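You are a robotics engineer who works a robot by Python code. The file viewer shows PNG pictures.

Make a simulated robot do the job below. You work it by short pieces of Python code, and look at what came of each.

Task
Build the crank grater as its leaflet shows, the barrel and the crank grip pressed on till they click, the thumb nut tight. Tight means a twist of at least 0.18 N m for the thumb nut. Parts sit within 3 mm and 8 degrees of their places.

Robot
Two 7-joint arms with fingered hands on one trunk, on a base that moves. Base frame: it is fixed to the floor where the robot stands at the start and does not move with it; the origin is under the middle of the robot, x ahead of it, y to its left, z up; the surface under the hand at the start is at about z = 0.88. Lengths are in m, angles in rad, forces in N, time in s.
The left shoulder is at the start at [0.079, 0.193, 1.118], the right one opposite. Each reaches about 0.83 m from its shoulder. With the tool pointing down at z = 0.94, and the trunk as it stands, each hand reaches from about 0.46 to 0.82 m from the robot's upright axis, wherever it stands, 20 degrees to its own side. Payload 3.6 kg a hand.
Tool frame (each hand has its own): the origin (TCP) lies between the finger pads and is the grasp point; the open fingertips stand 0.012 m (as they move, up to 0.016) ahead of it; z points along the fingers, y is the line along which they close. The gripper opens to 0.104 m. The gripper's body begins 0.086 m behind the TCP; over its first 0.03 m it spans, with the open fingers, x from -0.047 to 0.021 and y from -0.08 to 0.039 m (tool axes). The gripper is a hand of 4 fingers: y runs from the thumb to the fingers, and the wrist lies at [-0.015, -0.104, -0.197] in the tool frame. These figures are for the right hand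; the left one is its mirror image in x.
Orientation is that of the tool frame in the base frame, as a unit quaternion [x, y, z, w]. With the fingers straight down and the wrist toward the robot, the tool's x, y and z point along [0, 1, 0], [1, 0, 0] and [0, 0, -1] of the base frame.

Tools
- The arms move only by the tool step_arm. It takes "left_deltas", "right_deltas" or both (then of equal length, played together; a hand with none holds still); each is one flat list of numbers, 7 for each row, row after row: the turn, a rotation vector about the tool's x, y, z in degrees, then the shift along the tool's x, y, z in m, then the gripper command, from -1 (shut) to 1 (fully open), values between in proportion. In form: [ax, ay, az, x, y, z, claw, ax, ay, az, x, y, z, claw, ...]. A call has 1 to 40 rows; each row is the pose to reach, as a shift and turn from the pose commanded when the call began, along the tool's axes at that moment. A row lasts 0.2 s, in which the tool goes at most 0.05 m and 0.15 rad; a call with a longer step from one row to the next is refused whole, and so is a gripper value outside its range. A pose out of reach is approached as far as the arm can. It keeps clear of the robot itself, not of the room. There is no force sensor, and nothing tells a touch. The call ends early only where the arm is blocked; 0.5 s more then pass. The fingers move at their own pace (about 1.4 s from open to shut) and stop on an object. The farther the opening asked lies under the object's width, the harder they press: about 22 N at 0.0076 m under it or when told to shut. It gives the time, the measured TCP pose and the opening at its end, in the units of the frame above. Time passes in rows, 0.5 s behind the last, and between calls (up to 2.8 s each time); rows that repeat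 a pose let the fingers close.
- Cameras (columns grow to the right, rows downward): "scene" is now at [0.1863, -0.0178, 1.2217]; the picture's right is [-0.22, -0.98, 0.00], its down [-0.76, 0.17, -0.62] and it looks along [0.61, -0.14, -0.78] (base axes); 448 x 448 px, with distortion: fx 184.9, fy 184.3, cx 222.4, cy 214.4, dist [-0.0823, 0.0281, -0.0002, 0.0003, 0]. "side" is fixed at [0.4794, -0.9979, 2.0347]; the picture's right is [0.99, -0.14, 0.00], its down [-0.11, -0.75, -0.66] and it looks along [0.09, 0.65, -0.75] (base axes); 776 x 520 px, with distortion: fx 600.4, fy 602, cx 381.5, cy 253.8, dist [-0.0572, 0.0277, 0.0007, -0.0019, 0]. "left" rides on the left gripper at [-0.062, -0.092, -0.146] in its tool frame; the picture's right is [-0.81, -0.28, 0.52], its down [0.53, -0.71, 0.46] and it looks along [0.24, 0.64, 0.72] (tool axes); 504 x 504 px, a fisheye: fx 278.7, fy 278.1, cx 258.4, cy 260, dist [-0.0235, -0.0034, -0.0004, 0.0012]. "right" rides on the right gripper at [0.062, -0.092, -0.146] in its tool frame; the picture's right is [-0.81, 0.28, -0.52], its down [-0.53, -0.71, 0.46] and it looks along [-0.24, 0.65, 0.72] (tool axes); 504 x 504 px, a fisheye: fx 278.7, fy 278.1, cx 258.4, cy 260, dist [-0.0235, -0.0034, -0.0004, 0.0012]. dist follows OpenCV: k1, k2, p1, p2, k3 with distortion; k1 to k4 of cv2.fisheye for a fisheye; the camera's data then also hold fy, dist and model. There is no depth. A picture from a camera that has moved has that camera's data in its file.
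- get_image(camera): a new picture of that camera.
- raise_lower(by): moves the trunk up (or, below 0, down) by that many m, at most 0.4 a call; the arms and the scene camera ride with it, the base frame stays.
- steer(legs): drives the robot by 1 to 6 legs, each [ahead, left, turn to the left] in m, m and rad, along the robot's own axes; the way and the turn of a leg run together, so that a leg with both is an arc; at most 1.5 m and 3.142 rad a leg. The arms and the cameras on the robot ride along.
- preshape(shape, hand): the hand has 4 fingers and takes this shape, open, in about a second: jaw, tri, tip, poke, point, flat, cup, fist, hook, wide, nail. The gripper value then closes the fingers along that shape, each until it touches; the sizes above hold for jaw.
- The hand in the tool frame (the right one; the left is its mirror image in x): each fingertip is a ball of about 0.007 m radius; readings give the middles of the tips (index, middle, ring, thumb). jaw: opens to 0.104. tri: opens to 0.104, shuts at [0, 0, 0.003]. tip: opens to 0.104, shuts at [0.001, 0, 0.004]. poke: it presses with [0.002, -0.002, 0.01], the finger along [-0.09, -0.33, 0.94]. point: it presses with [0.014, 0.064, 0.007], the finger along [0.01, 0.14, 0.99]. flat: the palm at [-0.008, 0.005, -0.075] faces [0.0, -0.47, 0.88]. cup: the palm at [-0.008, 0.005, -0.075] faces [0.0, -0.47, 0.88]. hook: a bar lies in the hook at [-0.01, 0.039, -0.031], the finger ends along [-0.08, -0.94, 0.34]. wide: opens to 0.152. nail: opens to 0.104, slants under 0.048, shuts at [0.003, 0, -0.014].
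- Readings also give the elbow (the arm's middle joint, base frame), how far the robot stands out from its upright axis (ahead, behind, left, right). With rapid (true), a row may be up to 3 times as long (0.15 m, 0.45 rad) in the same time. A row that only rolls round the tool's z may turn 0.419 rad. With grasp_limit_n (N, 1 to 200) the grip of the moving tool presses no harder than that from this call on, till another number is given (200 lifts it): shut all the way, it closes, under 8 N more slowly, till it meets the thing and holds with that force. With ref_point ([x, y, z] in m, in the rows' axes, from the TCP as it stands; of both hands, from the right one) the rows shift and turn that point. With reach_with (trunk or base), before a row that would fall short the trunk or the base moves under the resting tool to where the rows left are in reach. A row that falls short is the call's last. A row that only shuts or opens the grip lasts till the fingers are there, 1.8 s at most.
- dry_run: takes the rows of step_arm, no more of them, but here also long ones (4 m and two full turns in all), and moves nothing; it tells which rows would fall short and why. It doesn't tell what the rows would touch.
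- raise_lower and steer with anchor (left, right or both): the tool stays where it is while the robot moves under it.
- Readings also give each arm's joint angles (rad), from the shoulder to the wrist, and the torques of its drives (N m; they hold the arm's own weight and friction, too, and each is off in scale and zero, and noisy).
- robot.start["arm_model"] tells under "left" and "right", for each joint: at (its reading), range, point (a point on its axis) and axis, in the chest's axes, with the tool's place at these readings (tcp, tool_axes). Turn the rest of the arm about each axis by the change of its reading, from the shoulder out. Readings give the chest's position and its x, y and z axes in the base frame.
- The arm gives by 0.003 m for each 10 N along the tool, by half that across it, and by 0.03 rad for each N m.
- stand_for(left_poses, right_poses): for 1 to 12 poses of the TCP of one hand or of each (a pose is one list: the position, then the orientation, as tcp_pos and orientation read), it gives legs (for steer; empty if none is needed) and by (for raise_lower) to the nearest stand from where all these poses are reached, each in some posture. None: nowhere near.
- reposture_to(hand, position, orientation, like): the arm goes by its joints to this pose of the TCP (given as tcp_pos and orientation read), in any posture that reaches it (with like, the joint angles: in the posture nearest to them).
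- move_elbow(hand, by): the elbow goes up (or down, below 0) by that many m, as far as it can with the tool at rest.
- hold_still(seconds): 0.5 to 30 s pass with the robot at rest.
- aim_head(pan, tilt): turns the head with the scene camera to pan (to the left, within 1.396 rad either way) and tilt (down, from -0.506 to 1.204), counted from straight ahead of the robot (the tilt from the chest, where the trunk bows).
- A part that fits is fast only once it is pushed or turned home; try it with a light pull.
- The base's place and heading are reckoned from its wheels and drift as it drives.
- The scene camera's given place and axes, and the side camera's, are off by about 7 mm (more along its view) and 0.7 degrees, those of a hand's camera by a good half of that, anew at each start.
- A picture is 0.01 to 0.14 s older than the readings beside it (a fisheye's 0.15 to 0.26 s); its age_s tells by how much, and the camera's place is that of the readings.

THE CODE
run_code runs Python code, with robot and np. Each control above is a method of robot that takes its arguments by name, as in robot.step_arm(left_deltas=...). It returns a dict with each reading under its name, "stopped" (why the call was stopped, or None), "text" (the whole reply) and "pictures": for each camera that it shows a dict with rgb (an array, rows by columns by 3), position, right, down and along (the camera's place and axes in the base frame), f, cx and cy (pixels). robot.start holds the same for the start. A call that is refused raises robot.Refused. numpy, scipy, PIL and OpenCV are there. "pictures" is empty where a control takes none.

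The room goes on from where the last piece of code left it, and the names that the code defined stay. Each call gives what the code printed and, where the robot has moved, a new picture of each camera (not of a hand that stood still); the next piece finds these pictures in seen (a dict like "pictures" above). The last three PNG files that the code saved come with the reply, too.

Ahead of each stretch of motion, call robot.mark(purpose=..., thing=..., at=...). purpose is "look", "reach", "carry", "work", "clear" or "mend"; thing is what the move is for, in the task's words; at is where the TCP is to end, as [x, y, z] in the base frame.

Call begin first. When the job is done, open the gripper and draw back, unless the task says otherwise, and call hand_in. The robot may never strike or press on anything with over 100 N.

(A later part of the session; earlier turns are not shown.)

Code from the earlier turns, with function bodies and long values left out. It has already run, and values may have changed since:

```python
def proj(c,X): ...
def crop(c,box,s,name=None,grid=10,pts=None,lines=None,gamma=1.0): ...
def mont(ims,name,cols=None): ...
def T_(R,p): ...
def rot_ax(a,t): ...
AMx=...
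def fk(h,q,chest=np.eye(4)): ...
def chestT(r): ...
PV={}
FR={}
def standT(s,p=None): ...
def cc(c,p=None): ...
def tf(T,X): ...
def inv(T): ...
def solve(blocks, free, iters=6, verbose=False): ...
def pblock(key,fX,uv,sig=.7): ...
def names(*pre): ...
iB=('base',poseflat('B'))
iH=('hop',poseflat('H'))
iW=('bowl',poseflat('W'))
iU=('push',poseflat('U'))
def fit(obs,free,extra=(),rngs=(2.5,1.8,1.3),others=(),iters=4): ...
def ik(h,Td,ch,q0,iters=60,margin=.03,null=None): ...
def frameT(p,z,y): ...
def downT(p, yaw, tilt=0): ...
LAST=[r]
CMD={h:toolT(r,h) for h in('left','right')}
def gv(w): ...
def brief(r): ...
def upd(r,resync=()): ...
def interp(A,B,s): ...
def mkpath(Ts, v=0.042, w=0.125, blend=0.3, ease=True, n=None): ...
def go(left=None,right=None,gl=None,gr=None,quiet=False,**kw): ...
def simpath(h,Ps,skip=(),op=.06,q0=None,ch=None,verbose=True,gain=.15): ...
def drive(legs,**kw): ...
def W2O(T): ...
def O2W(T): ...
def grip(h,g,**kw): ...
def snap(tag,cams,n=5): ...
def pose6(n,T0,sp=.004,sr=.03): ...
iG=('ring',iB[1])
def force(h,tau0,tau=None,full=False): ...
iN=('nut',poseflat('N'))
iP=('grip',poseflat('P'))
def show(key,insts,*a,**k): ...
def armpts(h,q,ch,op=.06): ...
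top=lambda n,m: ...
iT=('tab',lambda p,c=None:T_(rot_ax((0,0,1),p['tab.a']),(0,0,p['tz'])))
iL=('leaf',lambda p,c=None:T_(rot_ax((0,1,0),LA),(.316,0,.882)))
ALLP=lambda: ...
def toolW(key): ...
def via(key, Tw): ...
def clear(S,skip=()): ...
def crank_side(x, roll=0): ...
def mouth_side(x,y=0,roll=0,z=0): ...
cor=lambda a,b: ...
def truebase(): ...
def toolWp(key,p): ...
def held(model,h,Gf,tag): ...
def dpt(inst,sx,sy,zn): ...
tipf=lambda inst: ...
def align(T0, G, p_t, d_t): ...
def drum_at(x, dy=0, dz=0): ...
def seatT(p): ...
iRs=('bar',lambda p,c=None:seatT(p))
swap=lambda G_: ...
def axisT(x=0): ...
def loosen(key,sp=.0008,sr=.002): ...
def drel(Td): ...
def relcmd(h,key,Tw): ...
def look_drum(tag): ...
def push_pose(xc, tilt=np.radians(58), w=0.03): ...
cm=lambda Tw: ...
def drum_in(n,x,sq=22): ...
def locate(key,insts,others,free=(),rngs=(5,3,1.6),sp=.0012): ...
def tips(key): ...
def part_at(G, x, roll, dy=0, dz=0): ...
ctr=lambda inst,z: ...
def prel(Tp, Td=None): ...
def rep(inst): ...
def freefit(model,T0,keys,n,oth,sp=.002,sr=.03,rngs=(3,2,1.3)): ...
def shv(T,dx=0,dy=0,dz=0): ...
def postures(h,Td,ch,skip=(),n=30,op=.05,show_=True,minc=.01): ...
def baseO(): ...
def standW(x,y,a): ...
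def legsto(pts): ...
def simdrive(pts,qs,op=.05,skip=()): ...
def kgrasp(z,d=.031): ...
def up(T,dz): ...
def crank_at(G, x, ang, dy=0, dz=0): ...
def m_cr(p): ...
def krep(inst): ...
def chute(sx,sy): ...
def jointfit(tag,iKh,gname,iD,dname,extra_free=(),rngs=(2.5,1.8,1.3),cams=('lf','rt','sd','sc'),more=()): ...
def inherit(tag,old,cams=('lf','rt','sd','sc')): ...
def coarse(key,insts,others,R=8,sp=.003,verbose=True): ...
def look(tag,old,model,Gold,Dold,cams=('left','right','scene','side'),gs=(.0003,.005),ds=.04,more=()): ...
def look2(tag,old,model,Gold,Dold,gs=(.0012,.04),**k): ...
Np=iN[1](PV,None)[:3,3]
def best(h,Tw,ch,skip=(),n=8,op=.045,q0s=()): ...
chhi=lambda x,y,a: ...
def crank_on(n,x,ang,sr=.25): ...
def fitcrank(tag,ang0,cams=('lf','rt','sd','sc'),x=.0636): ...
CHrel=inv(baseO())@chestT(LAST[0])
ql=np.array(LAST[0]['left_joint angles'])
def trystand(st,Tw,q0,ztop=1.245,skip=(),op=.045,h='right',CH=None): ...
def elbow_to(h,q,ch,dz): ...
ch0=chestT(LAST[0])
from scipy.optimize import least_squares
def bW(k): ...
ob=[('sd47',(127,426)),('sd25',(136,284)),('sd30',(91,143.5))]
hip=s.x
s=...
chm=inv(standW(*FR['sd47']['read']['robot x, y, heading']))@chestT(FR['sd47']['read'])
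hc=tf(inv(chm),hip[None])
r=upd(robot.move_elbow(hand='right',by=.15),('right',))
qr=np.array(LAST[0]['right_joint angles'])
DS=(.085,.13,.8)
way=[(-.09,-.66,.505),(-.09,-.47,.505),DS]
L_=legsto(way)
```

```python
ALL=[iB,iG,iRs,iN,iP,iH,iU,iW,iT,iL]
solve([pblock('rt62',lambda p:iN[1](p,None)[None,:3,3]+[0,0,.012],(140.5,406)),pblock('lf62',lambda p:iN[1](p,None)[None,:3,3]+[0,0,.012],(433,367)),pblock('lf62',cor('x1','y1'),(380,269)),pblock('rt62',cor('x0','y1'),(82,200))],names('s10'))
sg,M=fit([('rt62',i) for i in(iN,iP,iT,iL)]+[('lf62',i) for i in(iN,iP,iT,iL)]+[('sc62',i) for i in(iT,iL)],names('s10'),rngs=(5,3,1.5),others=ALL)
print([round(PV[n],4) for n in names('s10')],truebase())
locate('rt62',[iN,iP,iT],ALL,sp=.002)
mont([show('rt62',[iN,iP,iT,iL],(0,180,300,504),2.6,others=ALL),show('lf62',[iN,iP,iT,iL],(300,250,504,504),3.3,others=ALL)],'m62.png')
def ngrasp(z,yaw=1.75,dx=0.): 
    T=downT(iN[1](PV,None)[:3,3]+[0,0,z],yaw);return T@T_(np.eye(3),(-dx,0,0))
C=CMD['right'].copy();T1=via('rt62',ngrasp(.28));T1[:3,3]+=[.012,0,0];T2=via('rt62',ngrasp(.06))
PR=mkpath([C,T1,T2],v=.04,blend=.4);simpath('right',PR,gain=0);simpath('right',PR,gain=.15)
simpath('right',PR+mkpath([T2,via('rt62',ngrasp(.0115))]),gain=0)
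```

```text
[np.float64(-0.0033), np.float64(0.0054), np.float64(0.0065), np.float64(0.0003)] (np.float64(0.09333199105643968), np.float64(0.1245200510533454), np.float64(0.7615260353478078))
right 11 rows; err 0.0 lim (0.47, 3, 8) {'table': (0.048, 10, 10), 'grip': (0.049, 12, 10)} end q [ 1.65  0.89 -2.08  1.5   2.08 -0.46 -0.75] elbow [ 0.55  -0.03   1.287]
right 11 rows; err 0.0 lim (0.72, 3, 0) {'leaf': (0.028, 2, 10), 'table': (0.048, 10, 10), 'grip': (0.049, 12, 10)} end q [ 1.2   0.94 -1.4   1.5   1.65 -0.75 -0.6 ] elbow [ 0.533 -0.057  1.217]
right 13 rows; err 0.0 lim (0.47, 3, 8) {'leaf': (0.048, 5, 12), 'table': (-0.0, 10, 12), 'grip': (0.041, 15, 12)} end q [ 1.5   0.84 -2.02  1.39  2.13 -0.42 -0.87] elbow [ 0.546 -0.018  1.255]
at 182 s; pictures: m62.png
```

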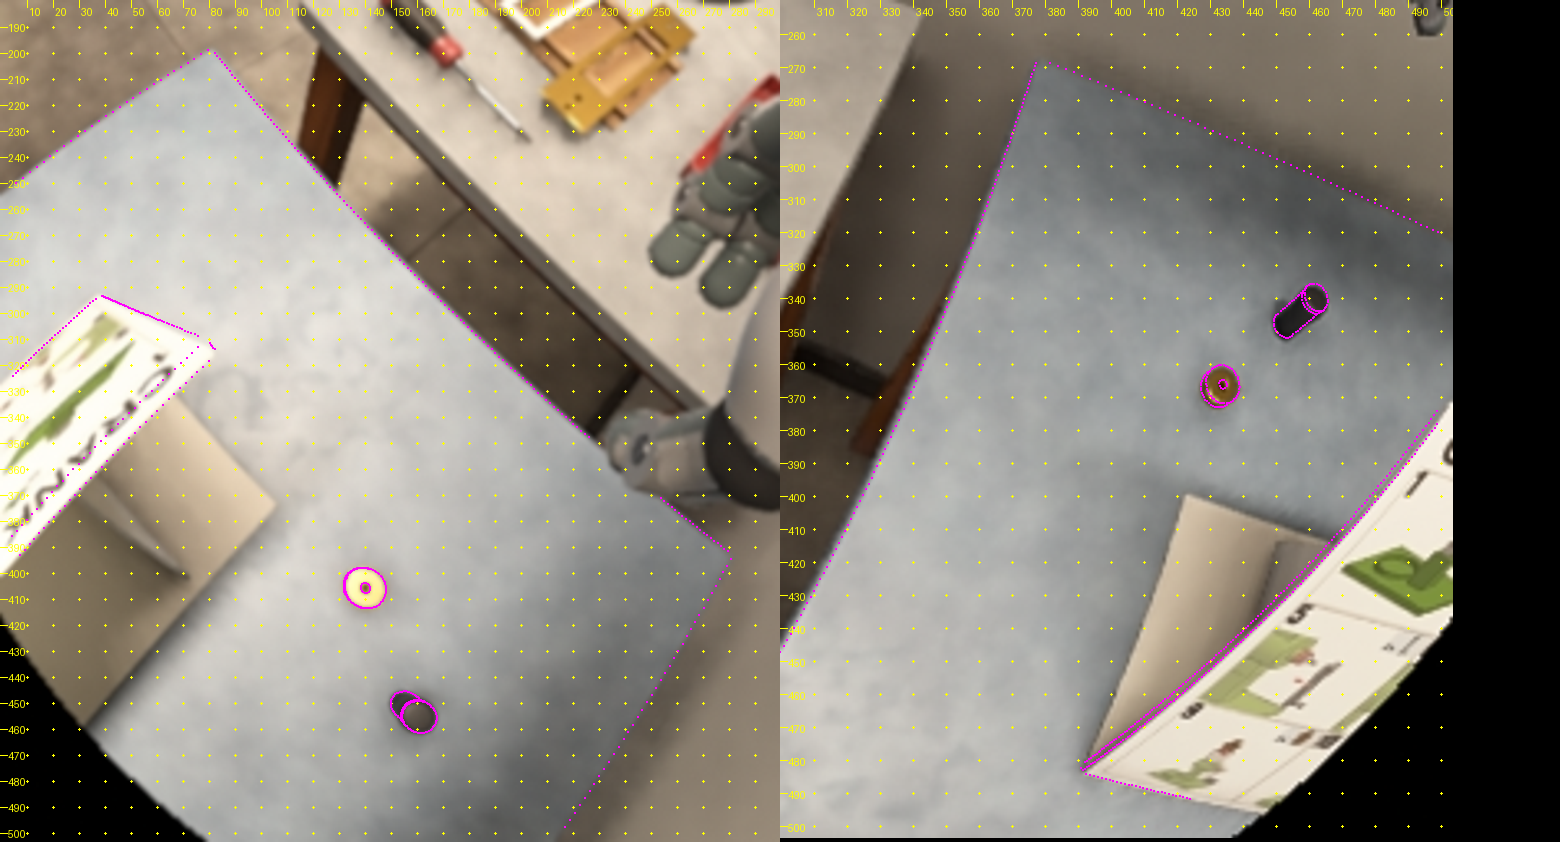

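```python
go(right=PR,gr=gv(.046))
snap(63,['right','left','side'],n=7);locate('rt63',[iN,iP,iT],ALL,sp=.002)
print('tool',(inv(iN[1](PV,None))@toolW('rt63')).round(4),LAST[0]['right_fingertips'])
u=proj(cc('rt63'),Np[None]+[0,0,.006])[0];bx=(u[0]-30,u[1]-30,u[0]+30,u[1]+30)
u=proj(cc('lf63'),Np[None]+[0,0,.006])[0];bl=(u[0]-15,u[1]-15,u[0]+15,u[1]+15)
mont([show('rt63',[iN],bx,12,others=ALL,gamma=.8),crop(FR['rt63'],bx,12,gamma=.8)],'m63.png')
```

```text
right t 185.5 pos [0.591, 0.3048, 0.9384] off(tool,mm) [ 2.  -0.9  1.8] deg [ 0.24  0.38 -0.07] w 0.0457 q [1.634, 0.899, -2.058, 1.506, 2.059, -0.475, -0.744] elb [0.5501, -0.0341, 1.2842] chest [0.0904, 0.1132, 1.3138]
tool [[-0.9838 -0.1793 -0.004   0.0001]
 [-0.1792  0.9838 -0.0051 -0.0025]
 [ 0.0048 -0.0044 -1.      0.06  ]
 [ 0.      0.      0.      1.    ]] [[0.0078, 0.0301, 0.004], [-0.0091, 0.0294, 0.0029], [-0.0247, -0.0071, -0.0551], [0.0003, -0.0305, 0.002]]
at 186 s; pictures: scene, right, side, m63.png
```

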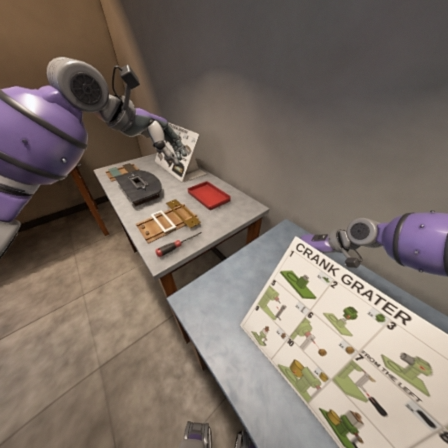

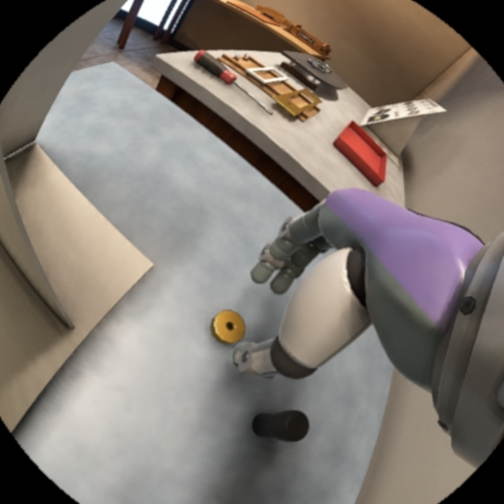

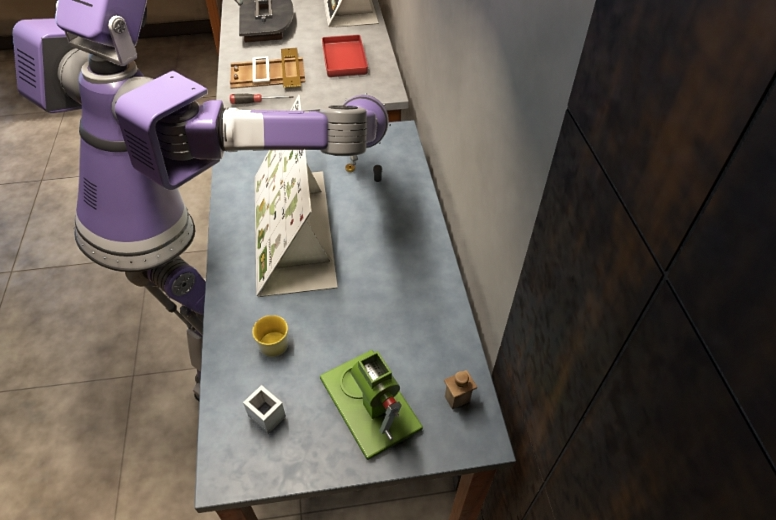

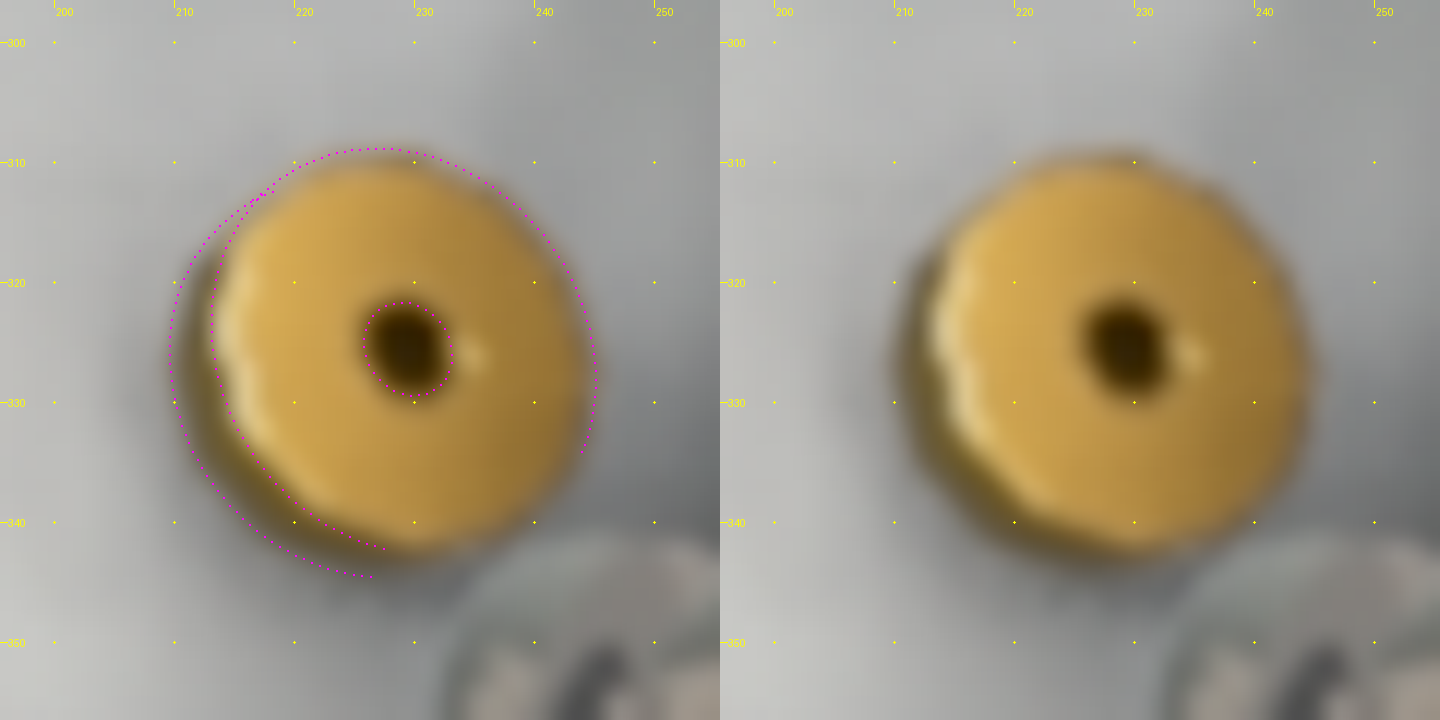

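```python
tau0=np.array(LAST[0]['right_joint torques'])
Tg=via('rt63',ngrasp(.012));PR=[interp(CMD['right'],Tg,s) for s in(.3,.62,.85,.96,1)]
go(right=PR,gr=gv(.040));print(force('right',tau0),LAST[0]['right_fingertips'])
snap(64,['right'],n=5);inherit(64,63,('rt',));locate('rt64',[iN,iP,iT],ALL,sp=.002,rngs=(6,4,2.5,1.5))
print('nut in tool',(inv(toolW('rt64'))@iN[1](PV,None))[:3,3].round(4))
show('rt64',[iN],(205,255,315,365),8,'m64.png',others=ALL)
```

```text
right t 187.0 pos [0.5908, 0.307, 0.8926] off(tool,mm) [ 1.3  0.5 -1.9] deg [0.17 0.15 0.03] w 0.0392 q [1.501, 0.84, -2.019, 1.393, 2.129, -0.424, -0.867] elb [0.5441, -0.0175, 1.2547] chest [0.09, 0.1131, 1.3138]
[-0.5  -1.8  -2.33  0.09 -0.14 -0.04] [[0.009, 0.0271, 0.0043], [-0.0098, 0.0254, 0.0034], [-0.0245, -0.0067, -0.0548], [-0.0004, -0.028, 0.0035]]
nut in tool [-0.0016 -0.0005  0.0124]
at 187 s; pictures: scene, right, side, m64.png
```

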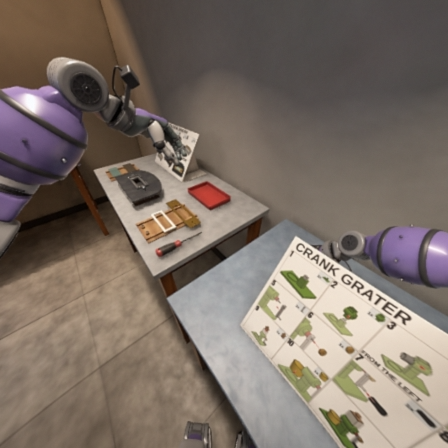

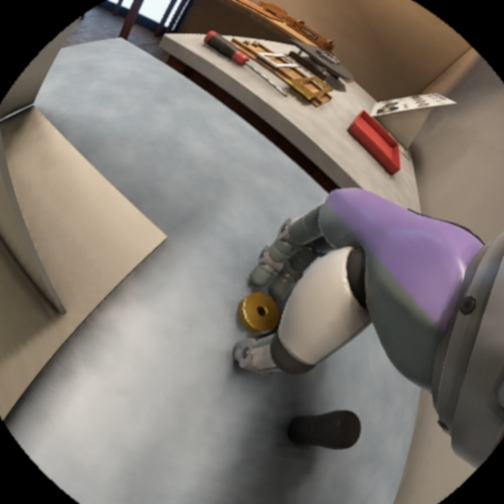

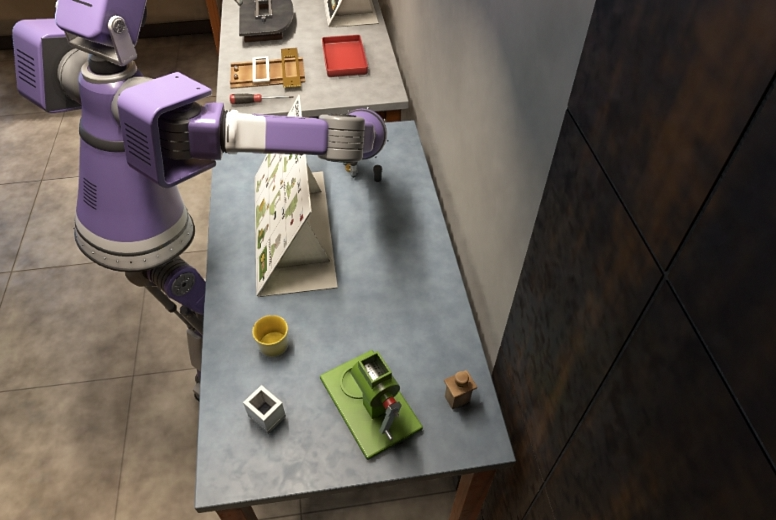

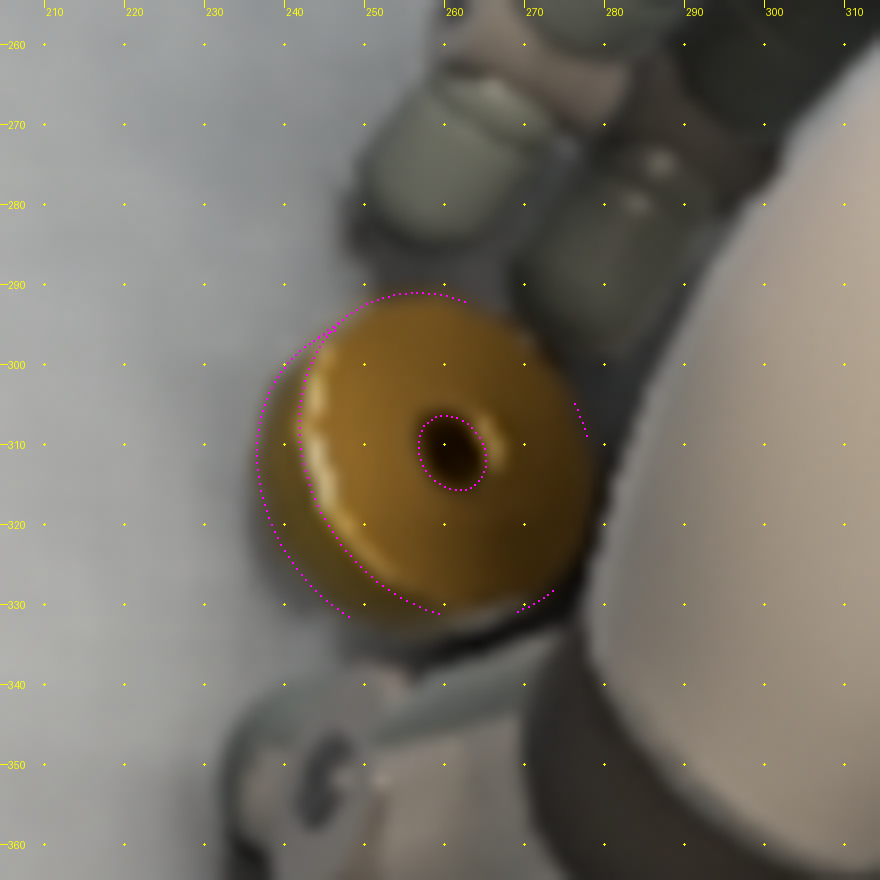

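```python
grip('right',-1,grasp_limit_n=12);print(LAST[0]['right_fingertips'])
snap(65,['right'],n=3)
robot.mark(purpose='carry',thing='thumb nut',at=[float(v) for v in W2O(axisT(.095))[:3,3]])
C=CMD['right'].copy();go(right=[up(C,d) for d in(.004,.011,.02,.03)]);print(LAST[0]['right_fingertips'])
snap(66,['right','left'],n=5)
mont([crop(FR['rt65'],(205,255,315,365),7),crop(FR['rt66'],(205,255,315,365),7)],'m66.png')
```

```text
right t 187.7 pos [0.5911, 0.3068, 0.8924] off(tool,mm) [ 1.1  0.3 -1.7] deg [ 0.5  0.3 -0.2] w 0.0292 q [1.504, 0.838, -2.023, 1.393, 2.128, -0.424, -0.864] elb [0.5456, -0.0165, 1.2568] chest [0.0903, 0.1131, 1.3137]
[[0.0082, 0.0207, 0.0038], [-0.0092, 0.0193, 0.0046], [-0.0245, -0.0067, -0.0548], [0.0, -0.0238, 0.0038]]
right t 189.0 pos [0.5897, 0.3054, 0.9212] off(tool,mm) [ 2.7 -0.9 -0.5] deg [ 0.38  0.4  -0.2 ] w 0.0196 q [1.585, 0.878, -2.047, 1.471, 2.077, -0.449, -0.78] elb [0.5449, -0.0251, 1.2738] chest [0.0905, 0.1132, 1.3137]
[[0.0092, 0.016, 0.0044], [-0.0093, 0.014, 0.003], [-0.0246, -0.0074, -0.062], [0.0005, -0.0198, 0.0022]]
at 189 s; pictures: scene, right, side, m66.png
```

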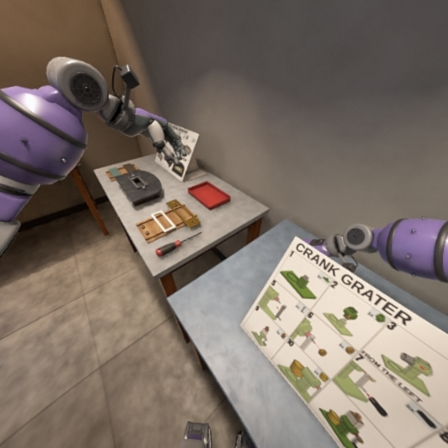

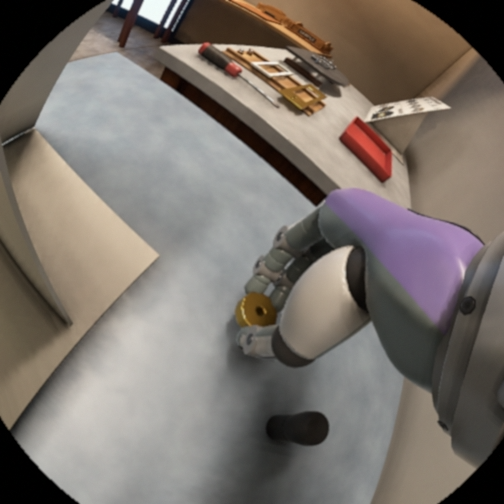

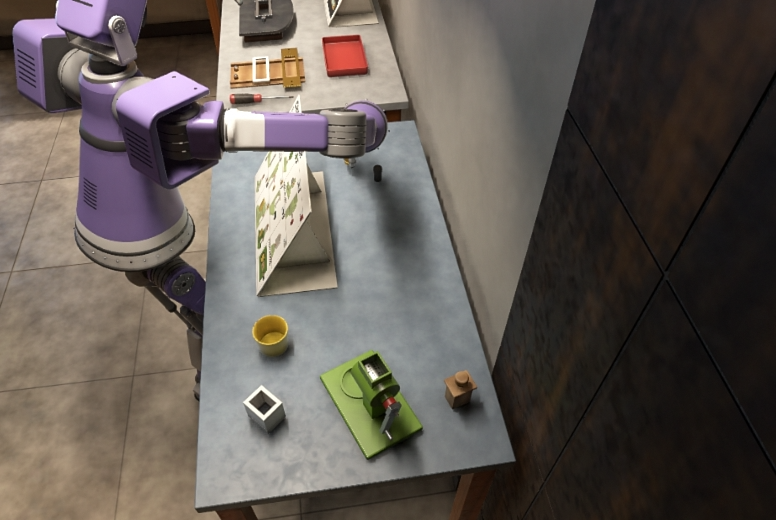

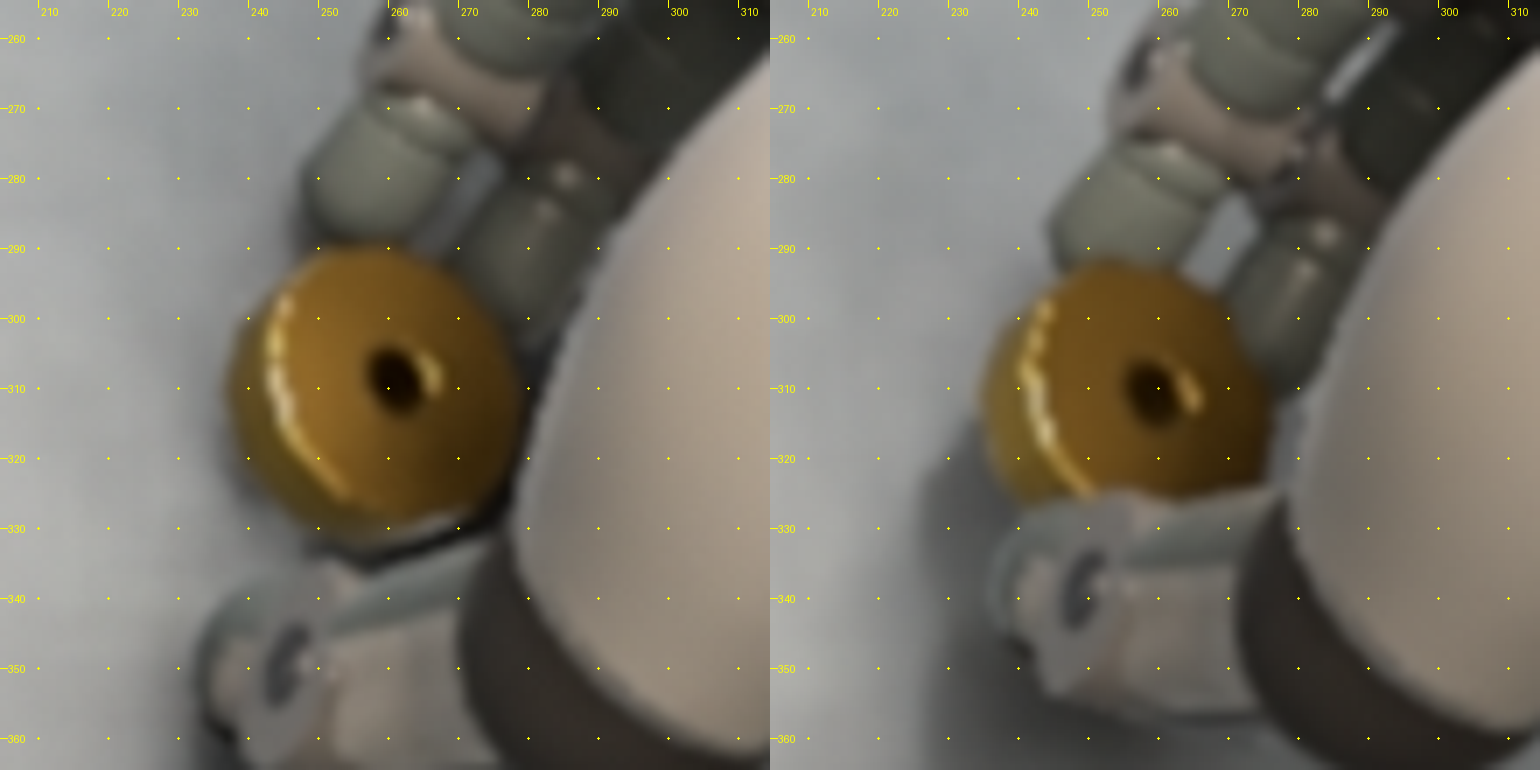

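```python
inherit(66,64,('rt',));locate('rt66',[iP,iT],ALL,sp=.002)
PV['nut.r']=.0138
G66=pose6('G66',T_(np.diag([1.,-1,-1]),(0,-.001,.0128)),(.002,.002,.001),(.03,.03,.001));iN66=held('nut','right',G66,66)
sg,M=fit([('rt66',iN66)],names('G66'),rngs=(3,2,1.4),others=[iN66]);print(G66(PV).round(4));Gn=G66(PV)
def clamp_pose(depth=.010,tilt=np.radians(25),yaw=np.radians(8),dz=-.002,r=.0287):
    A=axisT(PV['bar.x0']+depth);a,n,u=A[:3,0],A[:3,1],A[:3,2]
    R=rot_ax(u,yaw)@frameT((0,0,0),a*np.cos(tilt)-u*np.sin(tilt),n)[:3,:3];return T_(R,A[:3,3]-n*r+u*dz-R@np.array([0,0,.003]))
def simW(h,Ts,q,ch,skip=('post',),op=.045,v=.04,w=.13,label=''):
    worst={};em=0;lim=(9,0);qs=[q]
    for P_ in mkpath([fk(h,q,ch)[0]]+list(Ts),v=v,w=w,blend=0):
        q,e=ik(h,P_,ch,q,margin=0);em=max(em,e);qs.append(q);l=np.minimum(q-AMx[h]['rng'][:,0],AMx[h]['rng'][:,1]-q)
        if l.min()<lim[0]: lim=(round(float(l.min()),2),int(l.argmin())+1)
        for k,v_ in clear(armpts(h,q,ch,op),skip).items():
            if k not in worst or v_[0]<worst[k][0]: worst[k]=v_
    print(label,h,'err',round(em,4),'lim',lim,'maxdq',np.abs(np.diff(qs,axis=0)).max().round(2),{k:v_ for k,v_ in worst.items() if v_[0]<.05},q.round(2),fk(h,q,ch)[1][3].round(2));return q
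CHmid=chm;qr=np.array(LAST[0]['right_joint angles']);chD=standW(*truebase())@CHrel
qtop=simW('right',[up(O2W(CMD['right']),.32)],qr,chD,label='lift')
for nm,CH in(('hi',CHrel),('mid',CHmid)):
    for st in[(.07,-.83,.5),(.12,-.86,.55)]:
        ch=standW(*st)@CH;print(nm,st)
        q=simW('right',[up(part_at(Gn,.14,-.8),.1),part_at(Gn,.086,-.8)],qtop,ch,label=' in')
        for ro in(1.6,-.8,1.9,-1.1): q=simW('right',[part_at(Gn,.078,(ro+(-.8 if ro>0 else 1.6))/2),part_at(Gn,.078,ro)],q,ch,label=f' {ro}')
        simW('left',[clamp_pose(-.03),clamp_pose()],ql,ch,op=.035)
```

```text
[[ 1.     -0.     -0.0035 -0.0004]
 [ 0.     -1.      0.0035 -0.0009]
 [-0.0035 -0.0035 -1.      0.0127]
 [ 0.      0.      0.      1.    ]]
lift right err 0.0 lim (0.48, 3) maxdq 0.1 {'leaf': (0.049, 22), 'table': (0.048, 10)} [ 2.25  0.94 -1.96  1.57  2.17 -1.05 -0.48] [ 0.53 -0.06  1.41]
hi (0.07, -0.83, 0.5)
 in right err 0.0401 lim (0.0, 5) maxdq 0.37 {} [ 0.86  0.06 -0.51  0.43  2.8  -1.19 -1.48] [ 0.37 -0.89  1.1 ]
 1.6 right err 0.0 lim (0.0, 5) maxdq 0.21 {} [ 1.42  0.18 -1.9   0.48  2.86 -1.04  1.46] [ 0.44 -0.88  1.22]
 -0.8 right err 0.0447 lim (0.0, 4) maxdq 0.35 {} [ 1.03 -0.06 -0.05  0.03  2.4  -1.38 -1.55] [ 0.39 -0.86  1.14]
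 1.9 right err 0.0486 lim (0.0, 4) maxdq 0.21 {} [ 1.33  0.02 -0.97  0.12  1.95 -1.44  1.7 ] [ 0.42 -0.84  1.22]
 -1.1 right err 0.0749 lim (0.0, 4) maxdq 0.2 {} [ 1.01 -0.05 -0.08  0.09  2.43 -1.53 -1.76] [ 0.39 -0.86  1.14]
 left err 0.0 lim (0.64, 6) maxdq 0.2 {} [ 0.75  0.56 -0.47  1.15  1.72 -0.79  0.13] [ 0.07 -0.44  1.11]
hi (0.12, -0.86, 0.55)
 in right err 0.0188 lim (0.0, 5) maxdq 0.49 {} [ 0.95 -0.06 -0.47  0.13  2.83 -1.32 -1.62] [ 0.42 -0.87  1.12]
 1.6 right err 0.0728 lim (0.0, 4) maxdq 0.22 {'table': (0.037, 17), 'push': (0.037, 13)} [ 1.33 -0.05 -1.25  0.03  2.25 -1.24  1.42] [ 0.45 -0.83  1.21]
 -0.8 right err 0.0691 lim (0.0, 4) maxdq 0.23 {'table': (0.038, 17), 'push': (0.036, 13)} [ 0.95 -0.08 -0.44  0.12  2.79 -1.31 -1.63] [ 0.42 -0.86  1.12]
 1.9 right err 0.0729 lim (0.0, 4) maxdq 0.22 {'table': (0.037, 17), 'push': (0.037, 13)} [ 1.34 -0.05 -1.22  0.03  2.22 -1.39  1.68] [ 0.46 -0.83  1.21]
 -1.1 right err 0.0717 lim (0.0, 4) maxdq 0.22 {'table': (0.038, 17), 'push': (0.037, 13)} [ 0.98 -0.08 -0.41  0.07  2.74 -1.51 -1.86] [ 0.42 -0.86  1.13]
 left err 0.0 lim (0.64, 6) maxdq 0.2 {} [ 0.72  0.61 -0.44  1.17  1.79 -0.87  0.06] [ 0.08 -0.46  1.11]
mid (0.07, -0.83, 0.5)
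 in right err 0.0 lim (0.0, 5) maxdq 0.22 {} [ 0.97  0.24 -0.55  1.06  2.83 -0.83 -1.33] [ 0.4  -0.93  0.98]
 1.6 right err 0.0 lim (0.0, 5) maxdq 0.22 {} [ 2.02  0.51 -2.04  1.24  2.86 -0.72  1.67] [ 0.52 -0.95  1.22]
 -0.8 right err 0.0 lim (0.02, 5) maxdq 0.48 {} [ 0.9  -0.03 -0.06  1.05  2.18 -1.   -1.05] [ 0.36 -0.88  0.96]
 1.9 right err 0.0 lim (0.39, 2) maxdq 0.5 {} [ 1.46  0.36 -0.86  1.02  1.84 -1.38  2.25] [ 0.49 -0.92  1.09]
 -1.1 right err 0.0 lim (0.66, 6) maxdq 0.29 {} [ 1.38  0.32 -1.5   0.75  0.71  1.24  1.15] [ 0.47 -0.91  1.05]
 left err 0.0 lim (0.64, 6) maxdq 0.12 {} [ 0.95  0.74 -0.4   1.62  1.53 -0.81  0.58] [ 0.06 -0.38  1.03]
mid (0.12, -0.86, 0.55)
 in right err 0.0 lim (0.0, 5) maxdq 0.23 {} [ 0.85  0.23 -0.53  1.26  2.82 -0.69 -1.39] [ 0.43 -0.96  0.95]
 1.6 right err 0.0 lim (0.0, 5) maxdq 0.25 {} [ 2.08  0.54 -2.1   1.45  2.86 -0.52  1.74] [ 0.58 -0.96  1.24]
 -0.8 right err 0.0 lim (0.02, 5) maxdq 0.12 {} [ 1.7   0.4  -2.19  1.25  1.57  1.24  0.86] [ 0.56 -0.93  1.12]
 1.9 right err 0.0 lim (0.0, 5) maxdq 0.13 {} [ 2.    0.5  -2.    1.27  2.86 -0.81  1.95] [ 0.58 -0.95  1.22]
 -1.1 right err 0.0 lim (0.02, 5) maxdq 0.12 {} [ 1.71  0.27 -2.35  1.03  1.56  1.48  0.78] [ 0.55 -0.9   1.12]
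 left err 0.0 lim (0.64, 6) maxdq 0.13 {} [ 0.9   0.8  -0.35  1.63  1.66 -0.86  0.47] [ 0.07 -0.41  1.03]
at 189 s; pictures: none, as the robot has not moved
```

```python
def sweep(q,ch,r0,lo,hi,x=.078,cyc=2,step=.1):
    Rg=AMx['right']['rng'];rolls=list(np.arange(r0,hi,step))
    for c_ in range(cyc): rolls+=list(np.arange(hi,lo,-step))+list(np.arange(lo,hi,step))
    em=0;lim=(9,0);md=0;q6=9;qlo=None
    for ro in rolls:
        q2,e=ik('right',part_at(Gn,x,ro),ch,q,margin=0);em=max(em,e);md=max(md,np.abs(q2-q).max()/step);q=q2;l=np.minimum(q-Rg[:,0],Rg[:,1]-q);q6=min(q6,abs(q[5]))
        if l.min()<lim[0]: lim=(round(float(l.min()),2),int(l.argmin())+1)
        if abs(ro-lo)<1e-6: qlo=q
    return round(em,4),lim,'rate',round(md,1),'q6',round(q6,2),qlo.round(2).tolist(),q.round(2).tolist()
qc=np.array([1.46,.6,-1.08,1.43,1.63,-.8,2.05])
for st in[(.07,-.83,.5),(.12,-.86,.55),(.10,-.85,.3),(.14,-.88,.7)]:
    ch=standW(*st)@CHmid;print(st)
    q,e=ik('right',part_at(Gn,.078,1.2),ch,qc)
    for dz in(-.06,0,.06):
        qe=elbow_to('right',q,ch,dz)
        for lo,hi in((0,2.1),(-.5,1.9)): print('  ',dz,lo,hi,sweep(qe,ch,1.2,lo,hi))
```

```text
(0.07, -0.83, 0.5)
   -0.06 0 2.1 (np.float64(0.0), (0.4, 6), 'rate', np.float64(5.5), 'q6', np.float64(0.11), [0.93, 0.43, -0.68, 1.51, 1.82, -0.25, 0.43], [1.48, 0.32, -0.85, 0.93, 1.87, -1.46, 2.28])
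   -0.06 -0.5 1.9 (np.float64(0.0), (0.45, 2), 'rate', np.float64(5.2), 'q6', np.float64(0.11), [0.82, 0.06, -0.19, 1.27, 2.08, -0.72, -0.62], [1.43, 0.39, -0.84, 1.1, 1.79, -1.33, 2.22])
   0 0 2.1 (np.float64(0.0), (0.57, 6), 'rate', np.float64(1.0), 'q6', np.float64(0.04), [1.21, 0.62, -1.17, 1.51, 0.97, 0.14, 1.6], [1.57, 0.38, -1.09, 0.93, 2.09, -1.35, 2.23])
   0 -0.5 1.9 (np.float64(0.0), (0.72, 6), 'rate', np.float64(0.9), 'q6', np.float64(0.04), [1.23, 0.52, -1.25, 1.27, 0.74, 0.6, 1.43], [1.53, 0.45, -1.07, 1.1, 1.98, -1.22, 2.18])
   0.06 0 2.1 (np.float64(0.072), (0.0, 3), 'rate', np.float64(10.7), 'q6', np.float64(0.02), [1.85, 0.57, -2.15, 1.51, 1.79, 0.7, 1.34], [1.75, 0.43, -1.52, 0.93, 2.48, -1.22, 2.11])
   0.06 -0.5 1.9 (np.float64(0.072), (0.0, 3), 'rate', np.float64(10.7), 'q6', np.float64(0.02), [1.73, 0.47, -2.14, 1.27, 1.56, 1.04, 1.16], [1.75, 0.5, -1.53, 1.1, 2.39, -1.04, 2.04])
(0.12, -0.86, 0.55)
   -0.06 0 2.1 (np.float64(0.0), (0.5, 7), 'rate', np.float64(0.9), 'q6', np.float64(0.08), [0.93, 0.49, -0.83, 1.66, 0.59, -0.08, 1.71], [1.34, 0.34, -0.73, 1.2, 1.73, -1.4, 2.47])
   -0.06 -0.5 1.9 (np.float64(0.0), (0.56, 7), 'rate', np.float64(1.0), 'q6', np.float64(0.01), [0.96, 0.44, -0.88, 1.44, 0.39, 0.39, 1.5], [1.3, 0.38, -0.73, 1.34, 1.62, -1.3, 2.41])
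   0 0 2.1 (np.float64(0.0), (0.47, 7), 'rate', np.float64(1.9), 'q6', np.float64(0.07), [0.97, 0.52, -0.89, 1.66, 0.07, -0.07, 2.26], [1.64, 0.5, -1.35, 1.2, 2.25, -1.09, 2.33])
   0 -0.5 1.9 (np.float64(0.0), (0.41, 7), 'rate', np.float64(2.2), 'q6', np.float64(0.01), [0.84, 0.32, -0.65, 1.44, -0.22, 0.38, 1.95], [1.68, 0.57, -1.45, 1.34, 2.21, -0.9, 2.25])
   0.06 0 2.1 (np.float64(0.0461), (0.0, 3), 'rate', np.float64(9.0), 'q6', np.float64(0.07), [0.99, 0.53, -0.91, 1.66, -0.21, -0.07, 2.57], [1.77, 0.52, -1.59, 1.2, 2.48, -1.0, 2.23])
   0.06 -0.5 1.9 (np.float64(0.0), (0.0, 3), 'rate', np.float64(5.4), 'q6', np.float64(0.01), [1.94, 0.28, -2.57, 1.44, 1.99, 1.34, 1.02], [1.83, 0.57, -1.7, 1.34, 2.45, -0.8, 2.13])
(0.1, -0.85, 0.3)
   -0.06 0 2.1 (np.float64(0.0), (0.0, 5), 'rate', np.float64(4.4), 'q6', np.float64(0.02), [1.05, 0.19, -0.88, 1.38, 1.8, -0.24, 0.41], [1.88, 0.02, -1.91, 0.66, 2.86, -1.22, 1.95])
   -0.06 -0.5 1.9 (np.float64(0.0), (0.25, 2), 'rate', np.float64(5.2), 'q6', np.float64(0.13), [0.89, -0.14, -0.36, 1.11, 2.07, -0.72, -0.71], [1.5, 0.05, -0.91, 0.9, 1.72, -1.34, 2.17])
   0 0 2.1 (np.float64(0.0), (0.33, 2), 'rate', np.float64(1.8), 'q6', np.float64(0.03), [1.31, 0.32, -1.31, 1.38, 0.94, 0.13, 1.61], [1.64, 0.01, -1.14, 0.66, 2.05, -1.39, 2.16])
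   0 -0.5 1.9 (np.float64(0.0), (0.46, 2), 'rate', np.float64(1.1), 'q6', np.float64(0.03), [1.32, 0.23, -1.4, 1.11, 0.74, 0.61, 1.44], [1.58, 0.1, -1.12, 0.9, 1.93, -1.24, 2.15])
   0.06 0 2.1 (np.float64(0.2111), (0.0, 3), 'rate', np.float64(10.5), 'q6', np.float64(0.02), [1.89, 0.2, -2.24, 1.38, 1.89, 0.74, 1.38], [1.76, 0.03, -1.51, 0.66, 2.44, -1.29, 2.08])
   0.06 -0.5 1.9 (np.float64(0.2111), (0.0, 3), 'rate', np.float64(10.5), 'q6', np.float64(0.02), [1.76, 0.11, -2.27, 1.11, 1.67, 1.06, 1.2], [1.75, 0.14, -1.53, 0.9, 2.35, -1.08, 2.04])
(0.14, -0.88, 0.7)
   -0.06 0 2.1 (np.float64(0.0), (0.39, 7), 'rate', np.float64(1.1), 'q6', np.float64(0.15), [0.77, 0.55, -0.66, 1.78, 0.11, -0.15, 2.13], [1.31, 0.58, -0.83, 1.41, 1.84, -1.21, 2.57])
   -0.06 -0.5 1.9 (np.float64(0.0), (0.45, 7), 'rate', np.float64(1.1), 'q6', np.float64(0.02), [0.7, 0.38, -0.51, 1.57, -0.18, 0.3, 1.87], [1.31, 0.64, -0.89, 1.52, 1.76, -1.08, 2.51])
   0 0 2.1 (np.float64(0.0), (0.17, 7), 'rate', np.float64(2.1), 'q6', np.float64(0.15), [0.83, 0.6, -0.76, 1.79, -0.34, -0.16, 2.64], [1.62, 0.71, -1.37, 1.41, 2.26, -0.95, 2.41])
   0 -0.5 1.9 (np.float64(0.0), (0.04, 7), 'rate', np.float64(2.9), 'q6', np.float64(0.02), [0.64, 0.24, -0.33, 1.57, -0.75, 0.37, 2.31], [1.75, 0.76, -1.57, 1.52, 2.26, -0.73, 2.31])
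   0.06 0 2.1 (np.float64(0.0), (0.0, 7), 'rate', np.float64(4.3), 'q6', np.float64(0.13), [0.87, 0.63, -0.82, 1.78, -0.56, -0.18, 2.9], [1.76, 0.72, -1.59, 1.41, 2.44, -0.87, 2.31])
   0.06 -0.5 1.9 (np.float64(0.0), (0.0, 7), 'rate', np.float64(4.3), 'q6', np.float64(0.02), [0.62, 0.18, -0.25, 1.57, -0.93, 0.43, 2.43], [1.78, 0.76, -1.63, 1.52, 2.31, -0.71, 2.28])
at 189 s; pictures: none, as the robot has not moved
```

```python
C=CMD['right'].copy();T1=up(C,.325);T1[:3,3]+=[.0,.02,0]
PR=mkpath([C,T1],v=.042);qe=simpath('right',PR,gain=0)
go(right=PR);print(LAST[0]['right_fingertips'])
snap(67,['right','left'],n=7)
qr=np.array(LAST[0]['right_joint angles']);AS=(.10,-.85,.52)
way=[(-.09,-.47,.52),(-.09,-.68,.52),(.10,-.865,.52)];simdrive(way,{'left':ql,'right':qr});print(legsto(way))
iN67=held('nut','right',G66,67);inherit(67,62,('rt','lf'))
mont([show('rt67',[iN67],(205,255,315,365),7),show('lf67',[iN67],None,770,pad=20)],'m67.png')
```

```text
right 10 rows; err 0.0 lim (0.48, 3, 2) {'table': (0.047, 10, 0)} end q [ 2.24  0.9  -1.96  1.53  2.18 -1.05 -0.47] elbow [ 0.532 -0.046  1.414]
right t 191.5 pos [0.5908, 0.3268, 1.2453] off(tool,mm) [1.4 0.3 0.4] deg [0.17 0.15 0.03] w 0.0195 q [2.229, 0.894, -1.951, 1.524, 2.173, -1.049, -0.471] elb [0.5286, -0.0459, 1.4148] chest [0.0888, 0.1123, 1.3147]
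[[0.0092, 0.016, 0.0044], [-0.0093, 0.014, 0.003], [-0.0248, -0.0052, -0.0655], [0.0005, -0.0198, 0.0022]]
legs 0.299 {}
[[-0.5037, -0.368, -0.2415], [-0.1043, -0.1822, 0.0], [0.073, -0.255, 0.0]]
at 192 s; pictures: scene, right, side, m67.png
```

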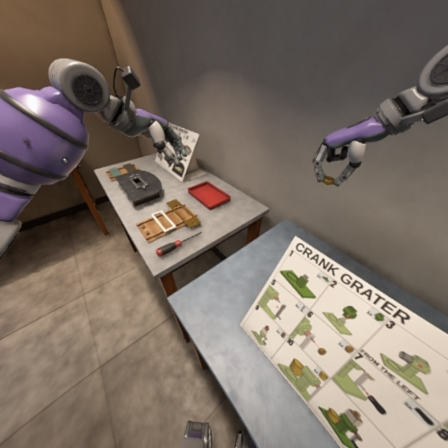

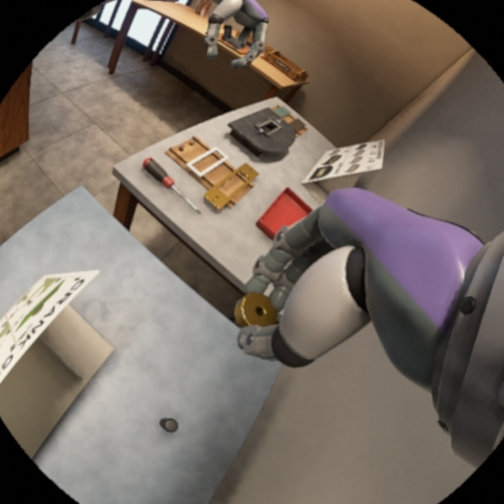

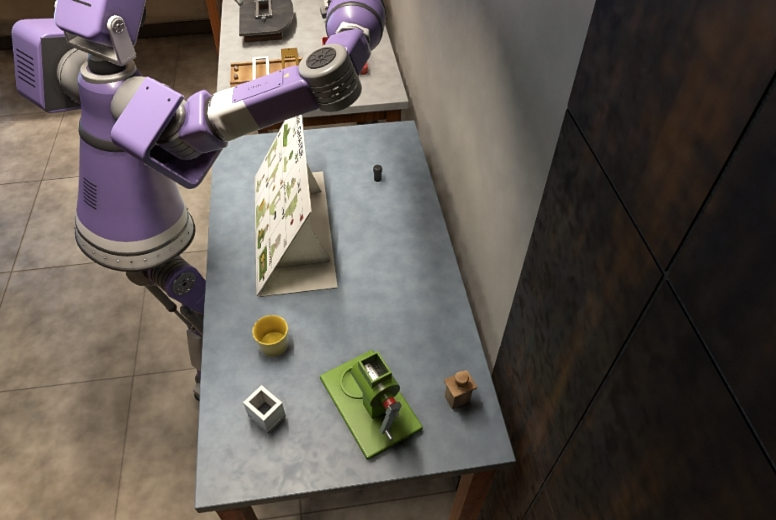

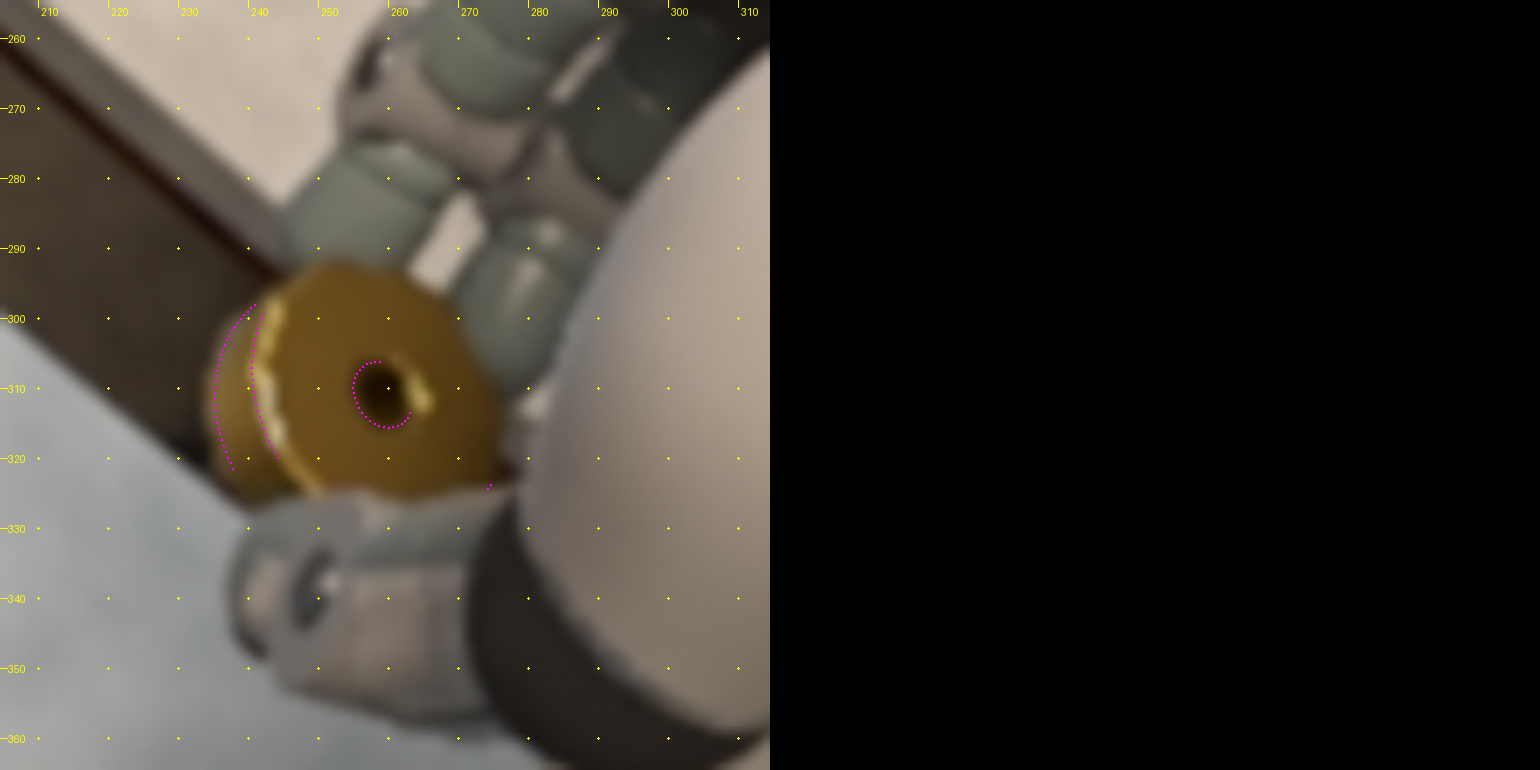

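```python
way=[(-.095,-.48,.50),(-.095,-.69,.50),(.10,-.87,.50)];L_=legsto(way);print(L_)
r=drive(L_)
if not r['stopped']:
    r=upd(robot.move_elbow(hand='right',by=-.16),('right',));brief(r)
    r=upd(robot.raise_lower(by=-.086),('left','right'));brief(r)
snap(68,['scene','side','right','left']);print(truebase())
```

```text
[[-0.5101, -0.3783, -0.2615], [-0.1007, -0.1843, 0.0], [0.0848, -0.2515, 0.0]]
t 199.8 stopped None base [0.1008, -0.8645, 0.503] chest [0.0835, -0.873, 1.3146]
  left [0.4684, -0.4611, 1.2654] [0.473, 0.84, -0.132, 0.232] w 0.031 q [1.318, 0.845, -0.642, 1.735, 1.278, -1.424, 0.906] elb [0.0906, -0.3973, 1.2574]
  right [0.6241, -0.7922, 1.2459] [0.042, 0.999, -0.001, -0.001] w 0.0189 q [2.227, 0.892, -1.951, 1.524, 2.173, -1.049, -0.471] elb [0.4731, -1.1394, 1.415]
t 201.9 stopped None base [0.1011, -0.8647, 0.503] chest [0.0862, -0.8731, 1.3152]
  left [0.4695, -0.4618, 1.2654] [0.473, 0.84, -0.133, 0.231] w 0.031 q [1.318, 0.845, -0.644, 1.735, 1.278, -1.424, 0.906] elb [0.0906, -0.3973, 1.2574]
  right [0.6262, -0.7933, 1.2442] [0.044, 0.999, 0.0, -0.001] w 0.02 q [1.361, 0.684, -0.565, 1.525, 1.436, -1.71, -0.312] elb [0.5001, -1.0761, 1.2556]
t 203.5 stopped None base [0.1011, -0.8647, 0.503] chest [0.1334, -0.847, 1.2289]
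  left [0.4687, -0.4622, 1.18] [0.474, 0.839, -0.132, 0.232] w 0.031 q [1.44, 0.829, -0.384, 1.955, 1.246, -1.607, 0.981] elb [0.1272, -0.3779, 1.1317]
  right [0.6241, -0.7932, 1.1608] [0.044, 0.999, -0.001, -0.001] w 0.019 q [1.538, 0.717, -0.408, 1.768, 1.459, -1.817, -0.169] elb [0.5403, -1.0676, 1.1411]
(np.float64(0.1027717731427024), np.float64(-0.862239357573785), np.float64(0.5095260353478076))
at 203 s; pictures: scene, right, left, side
```

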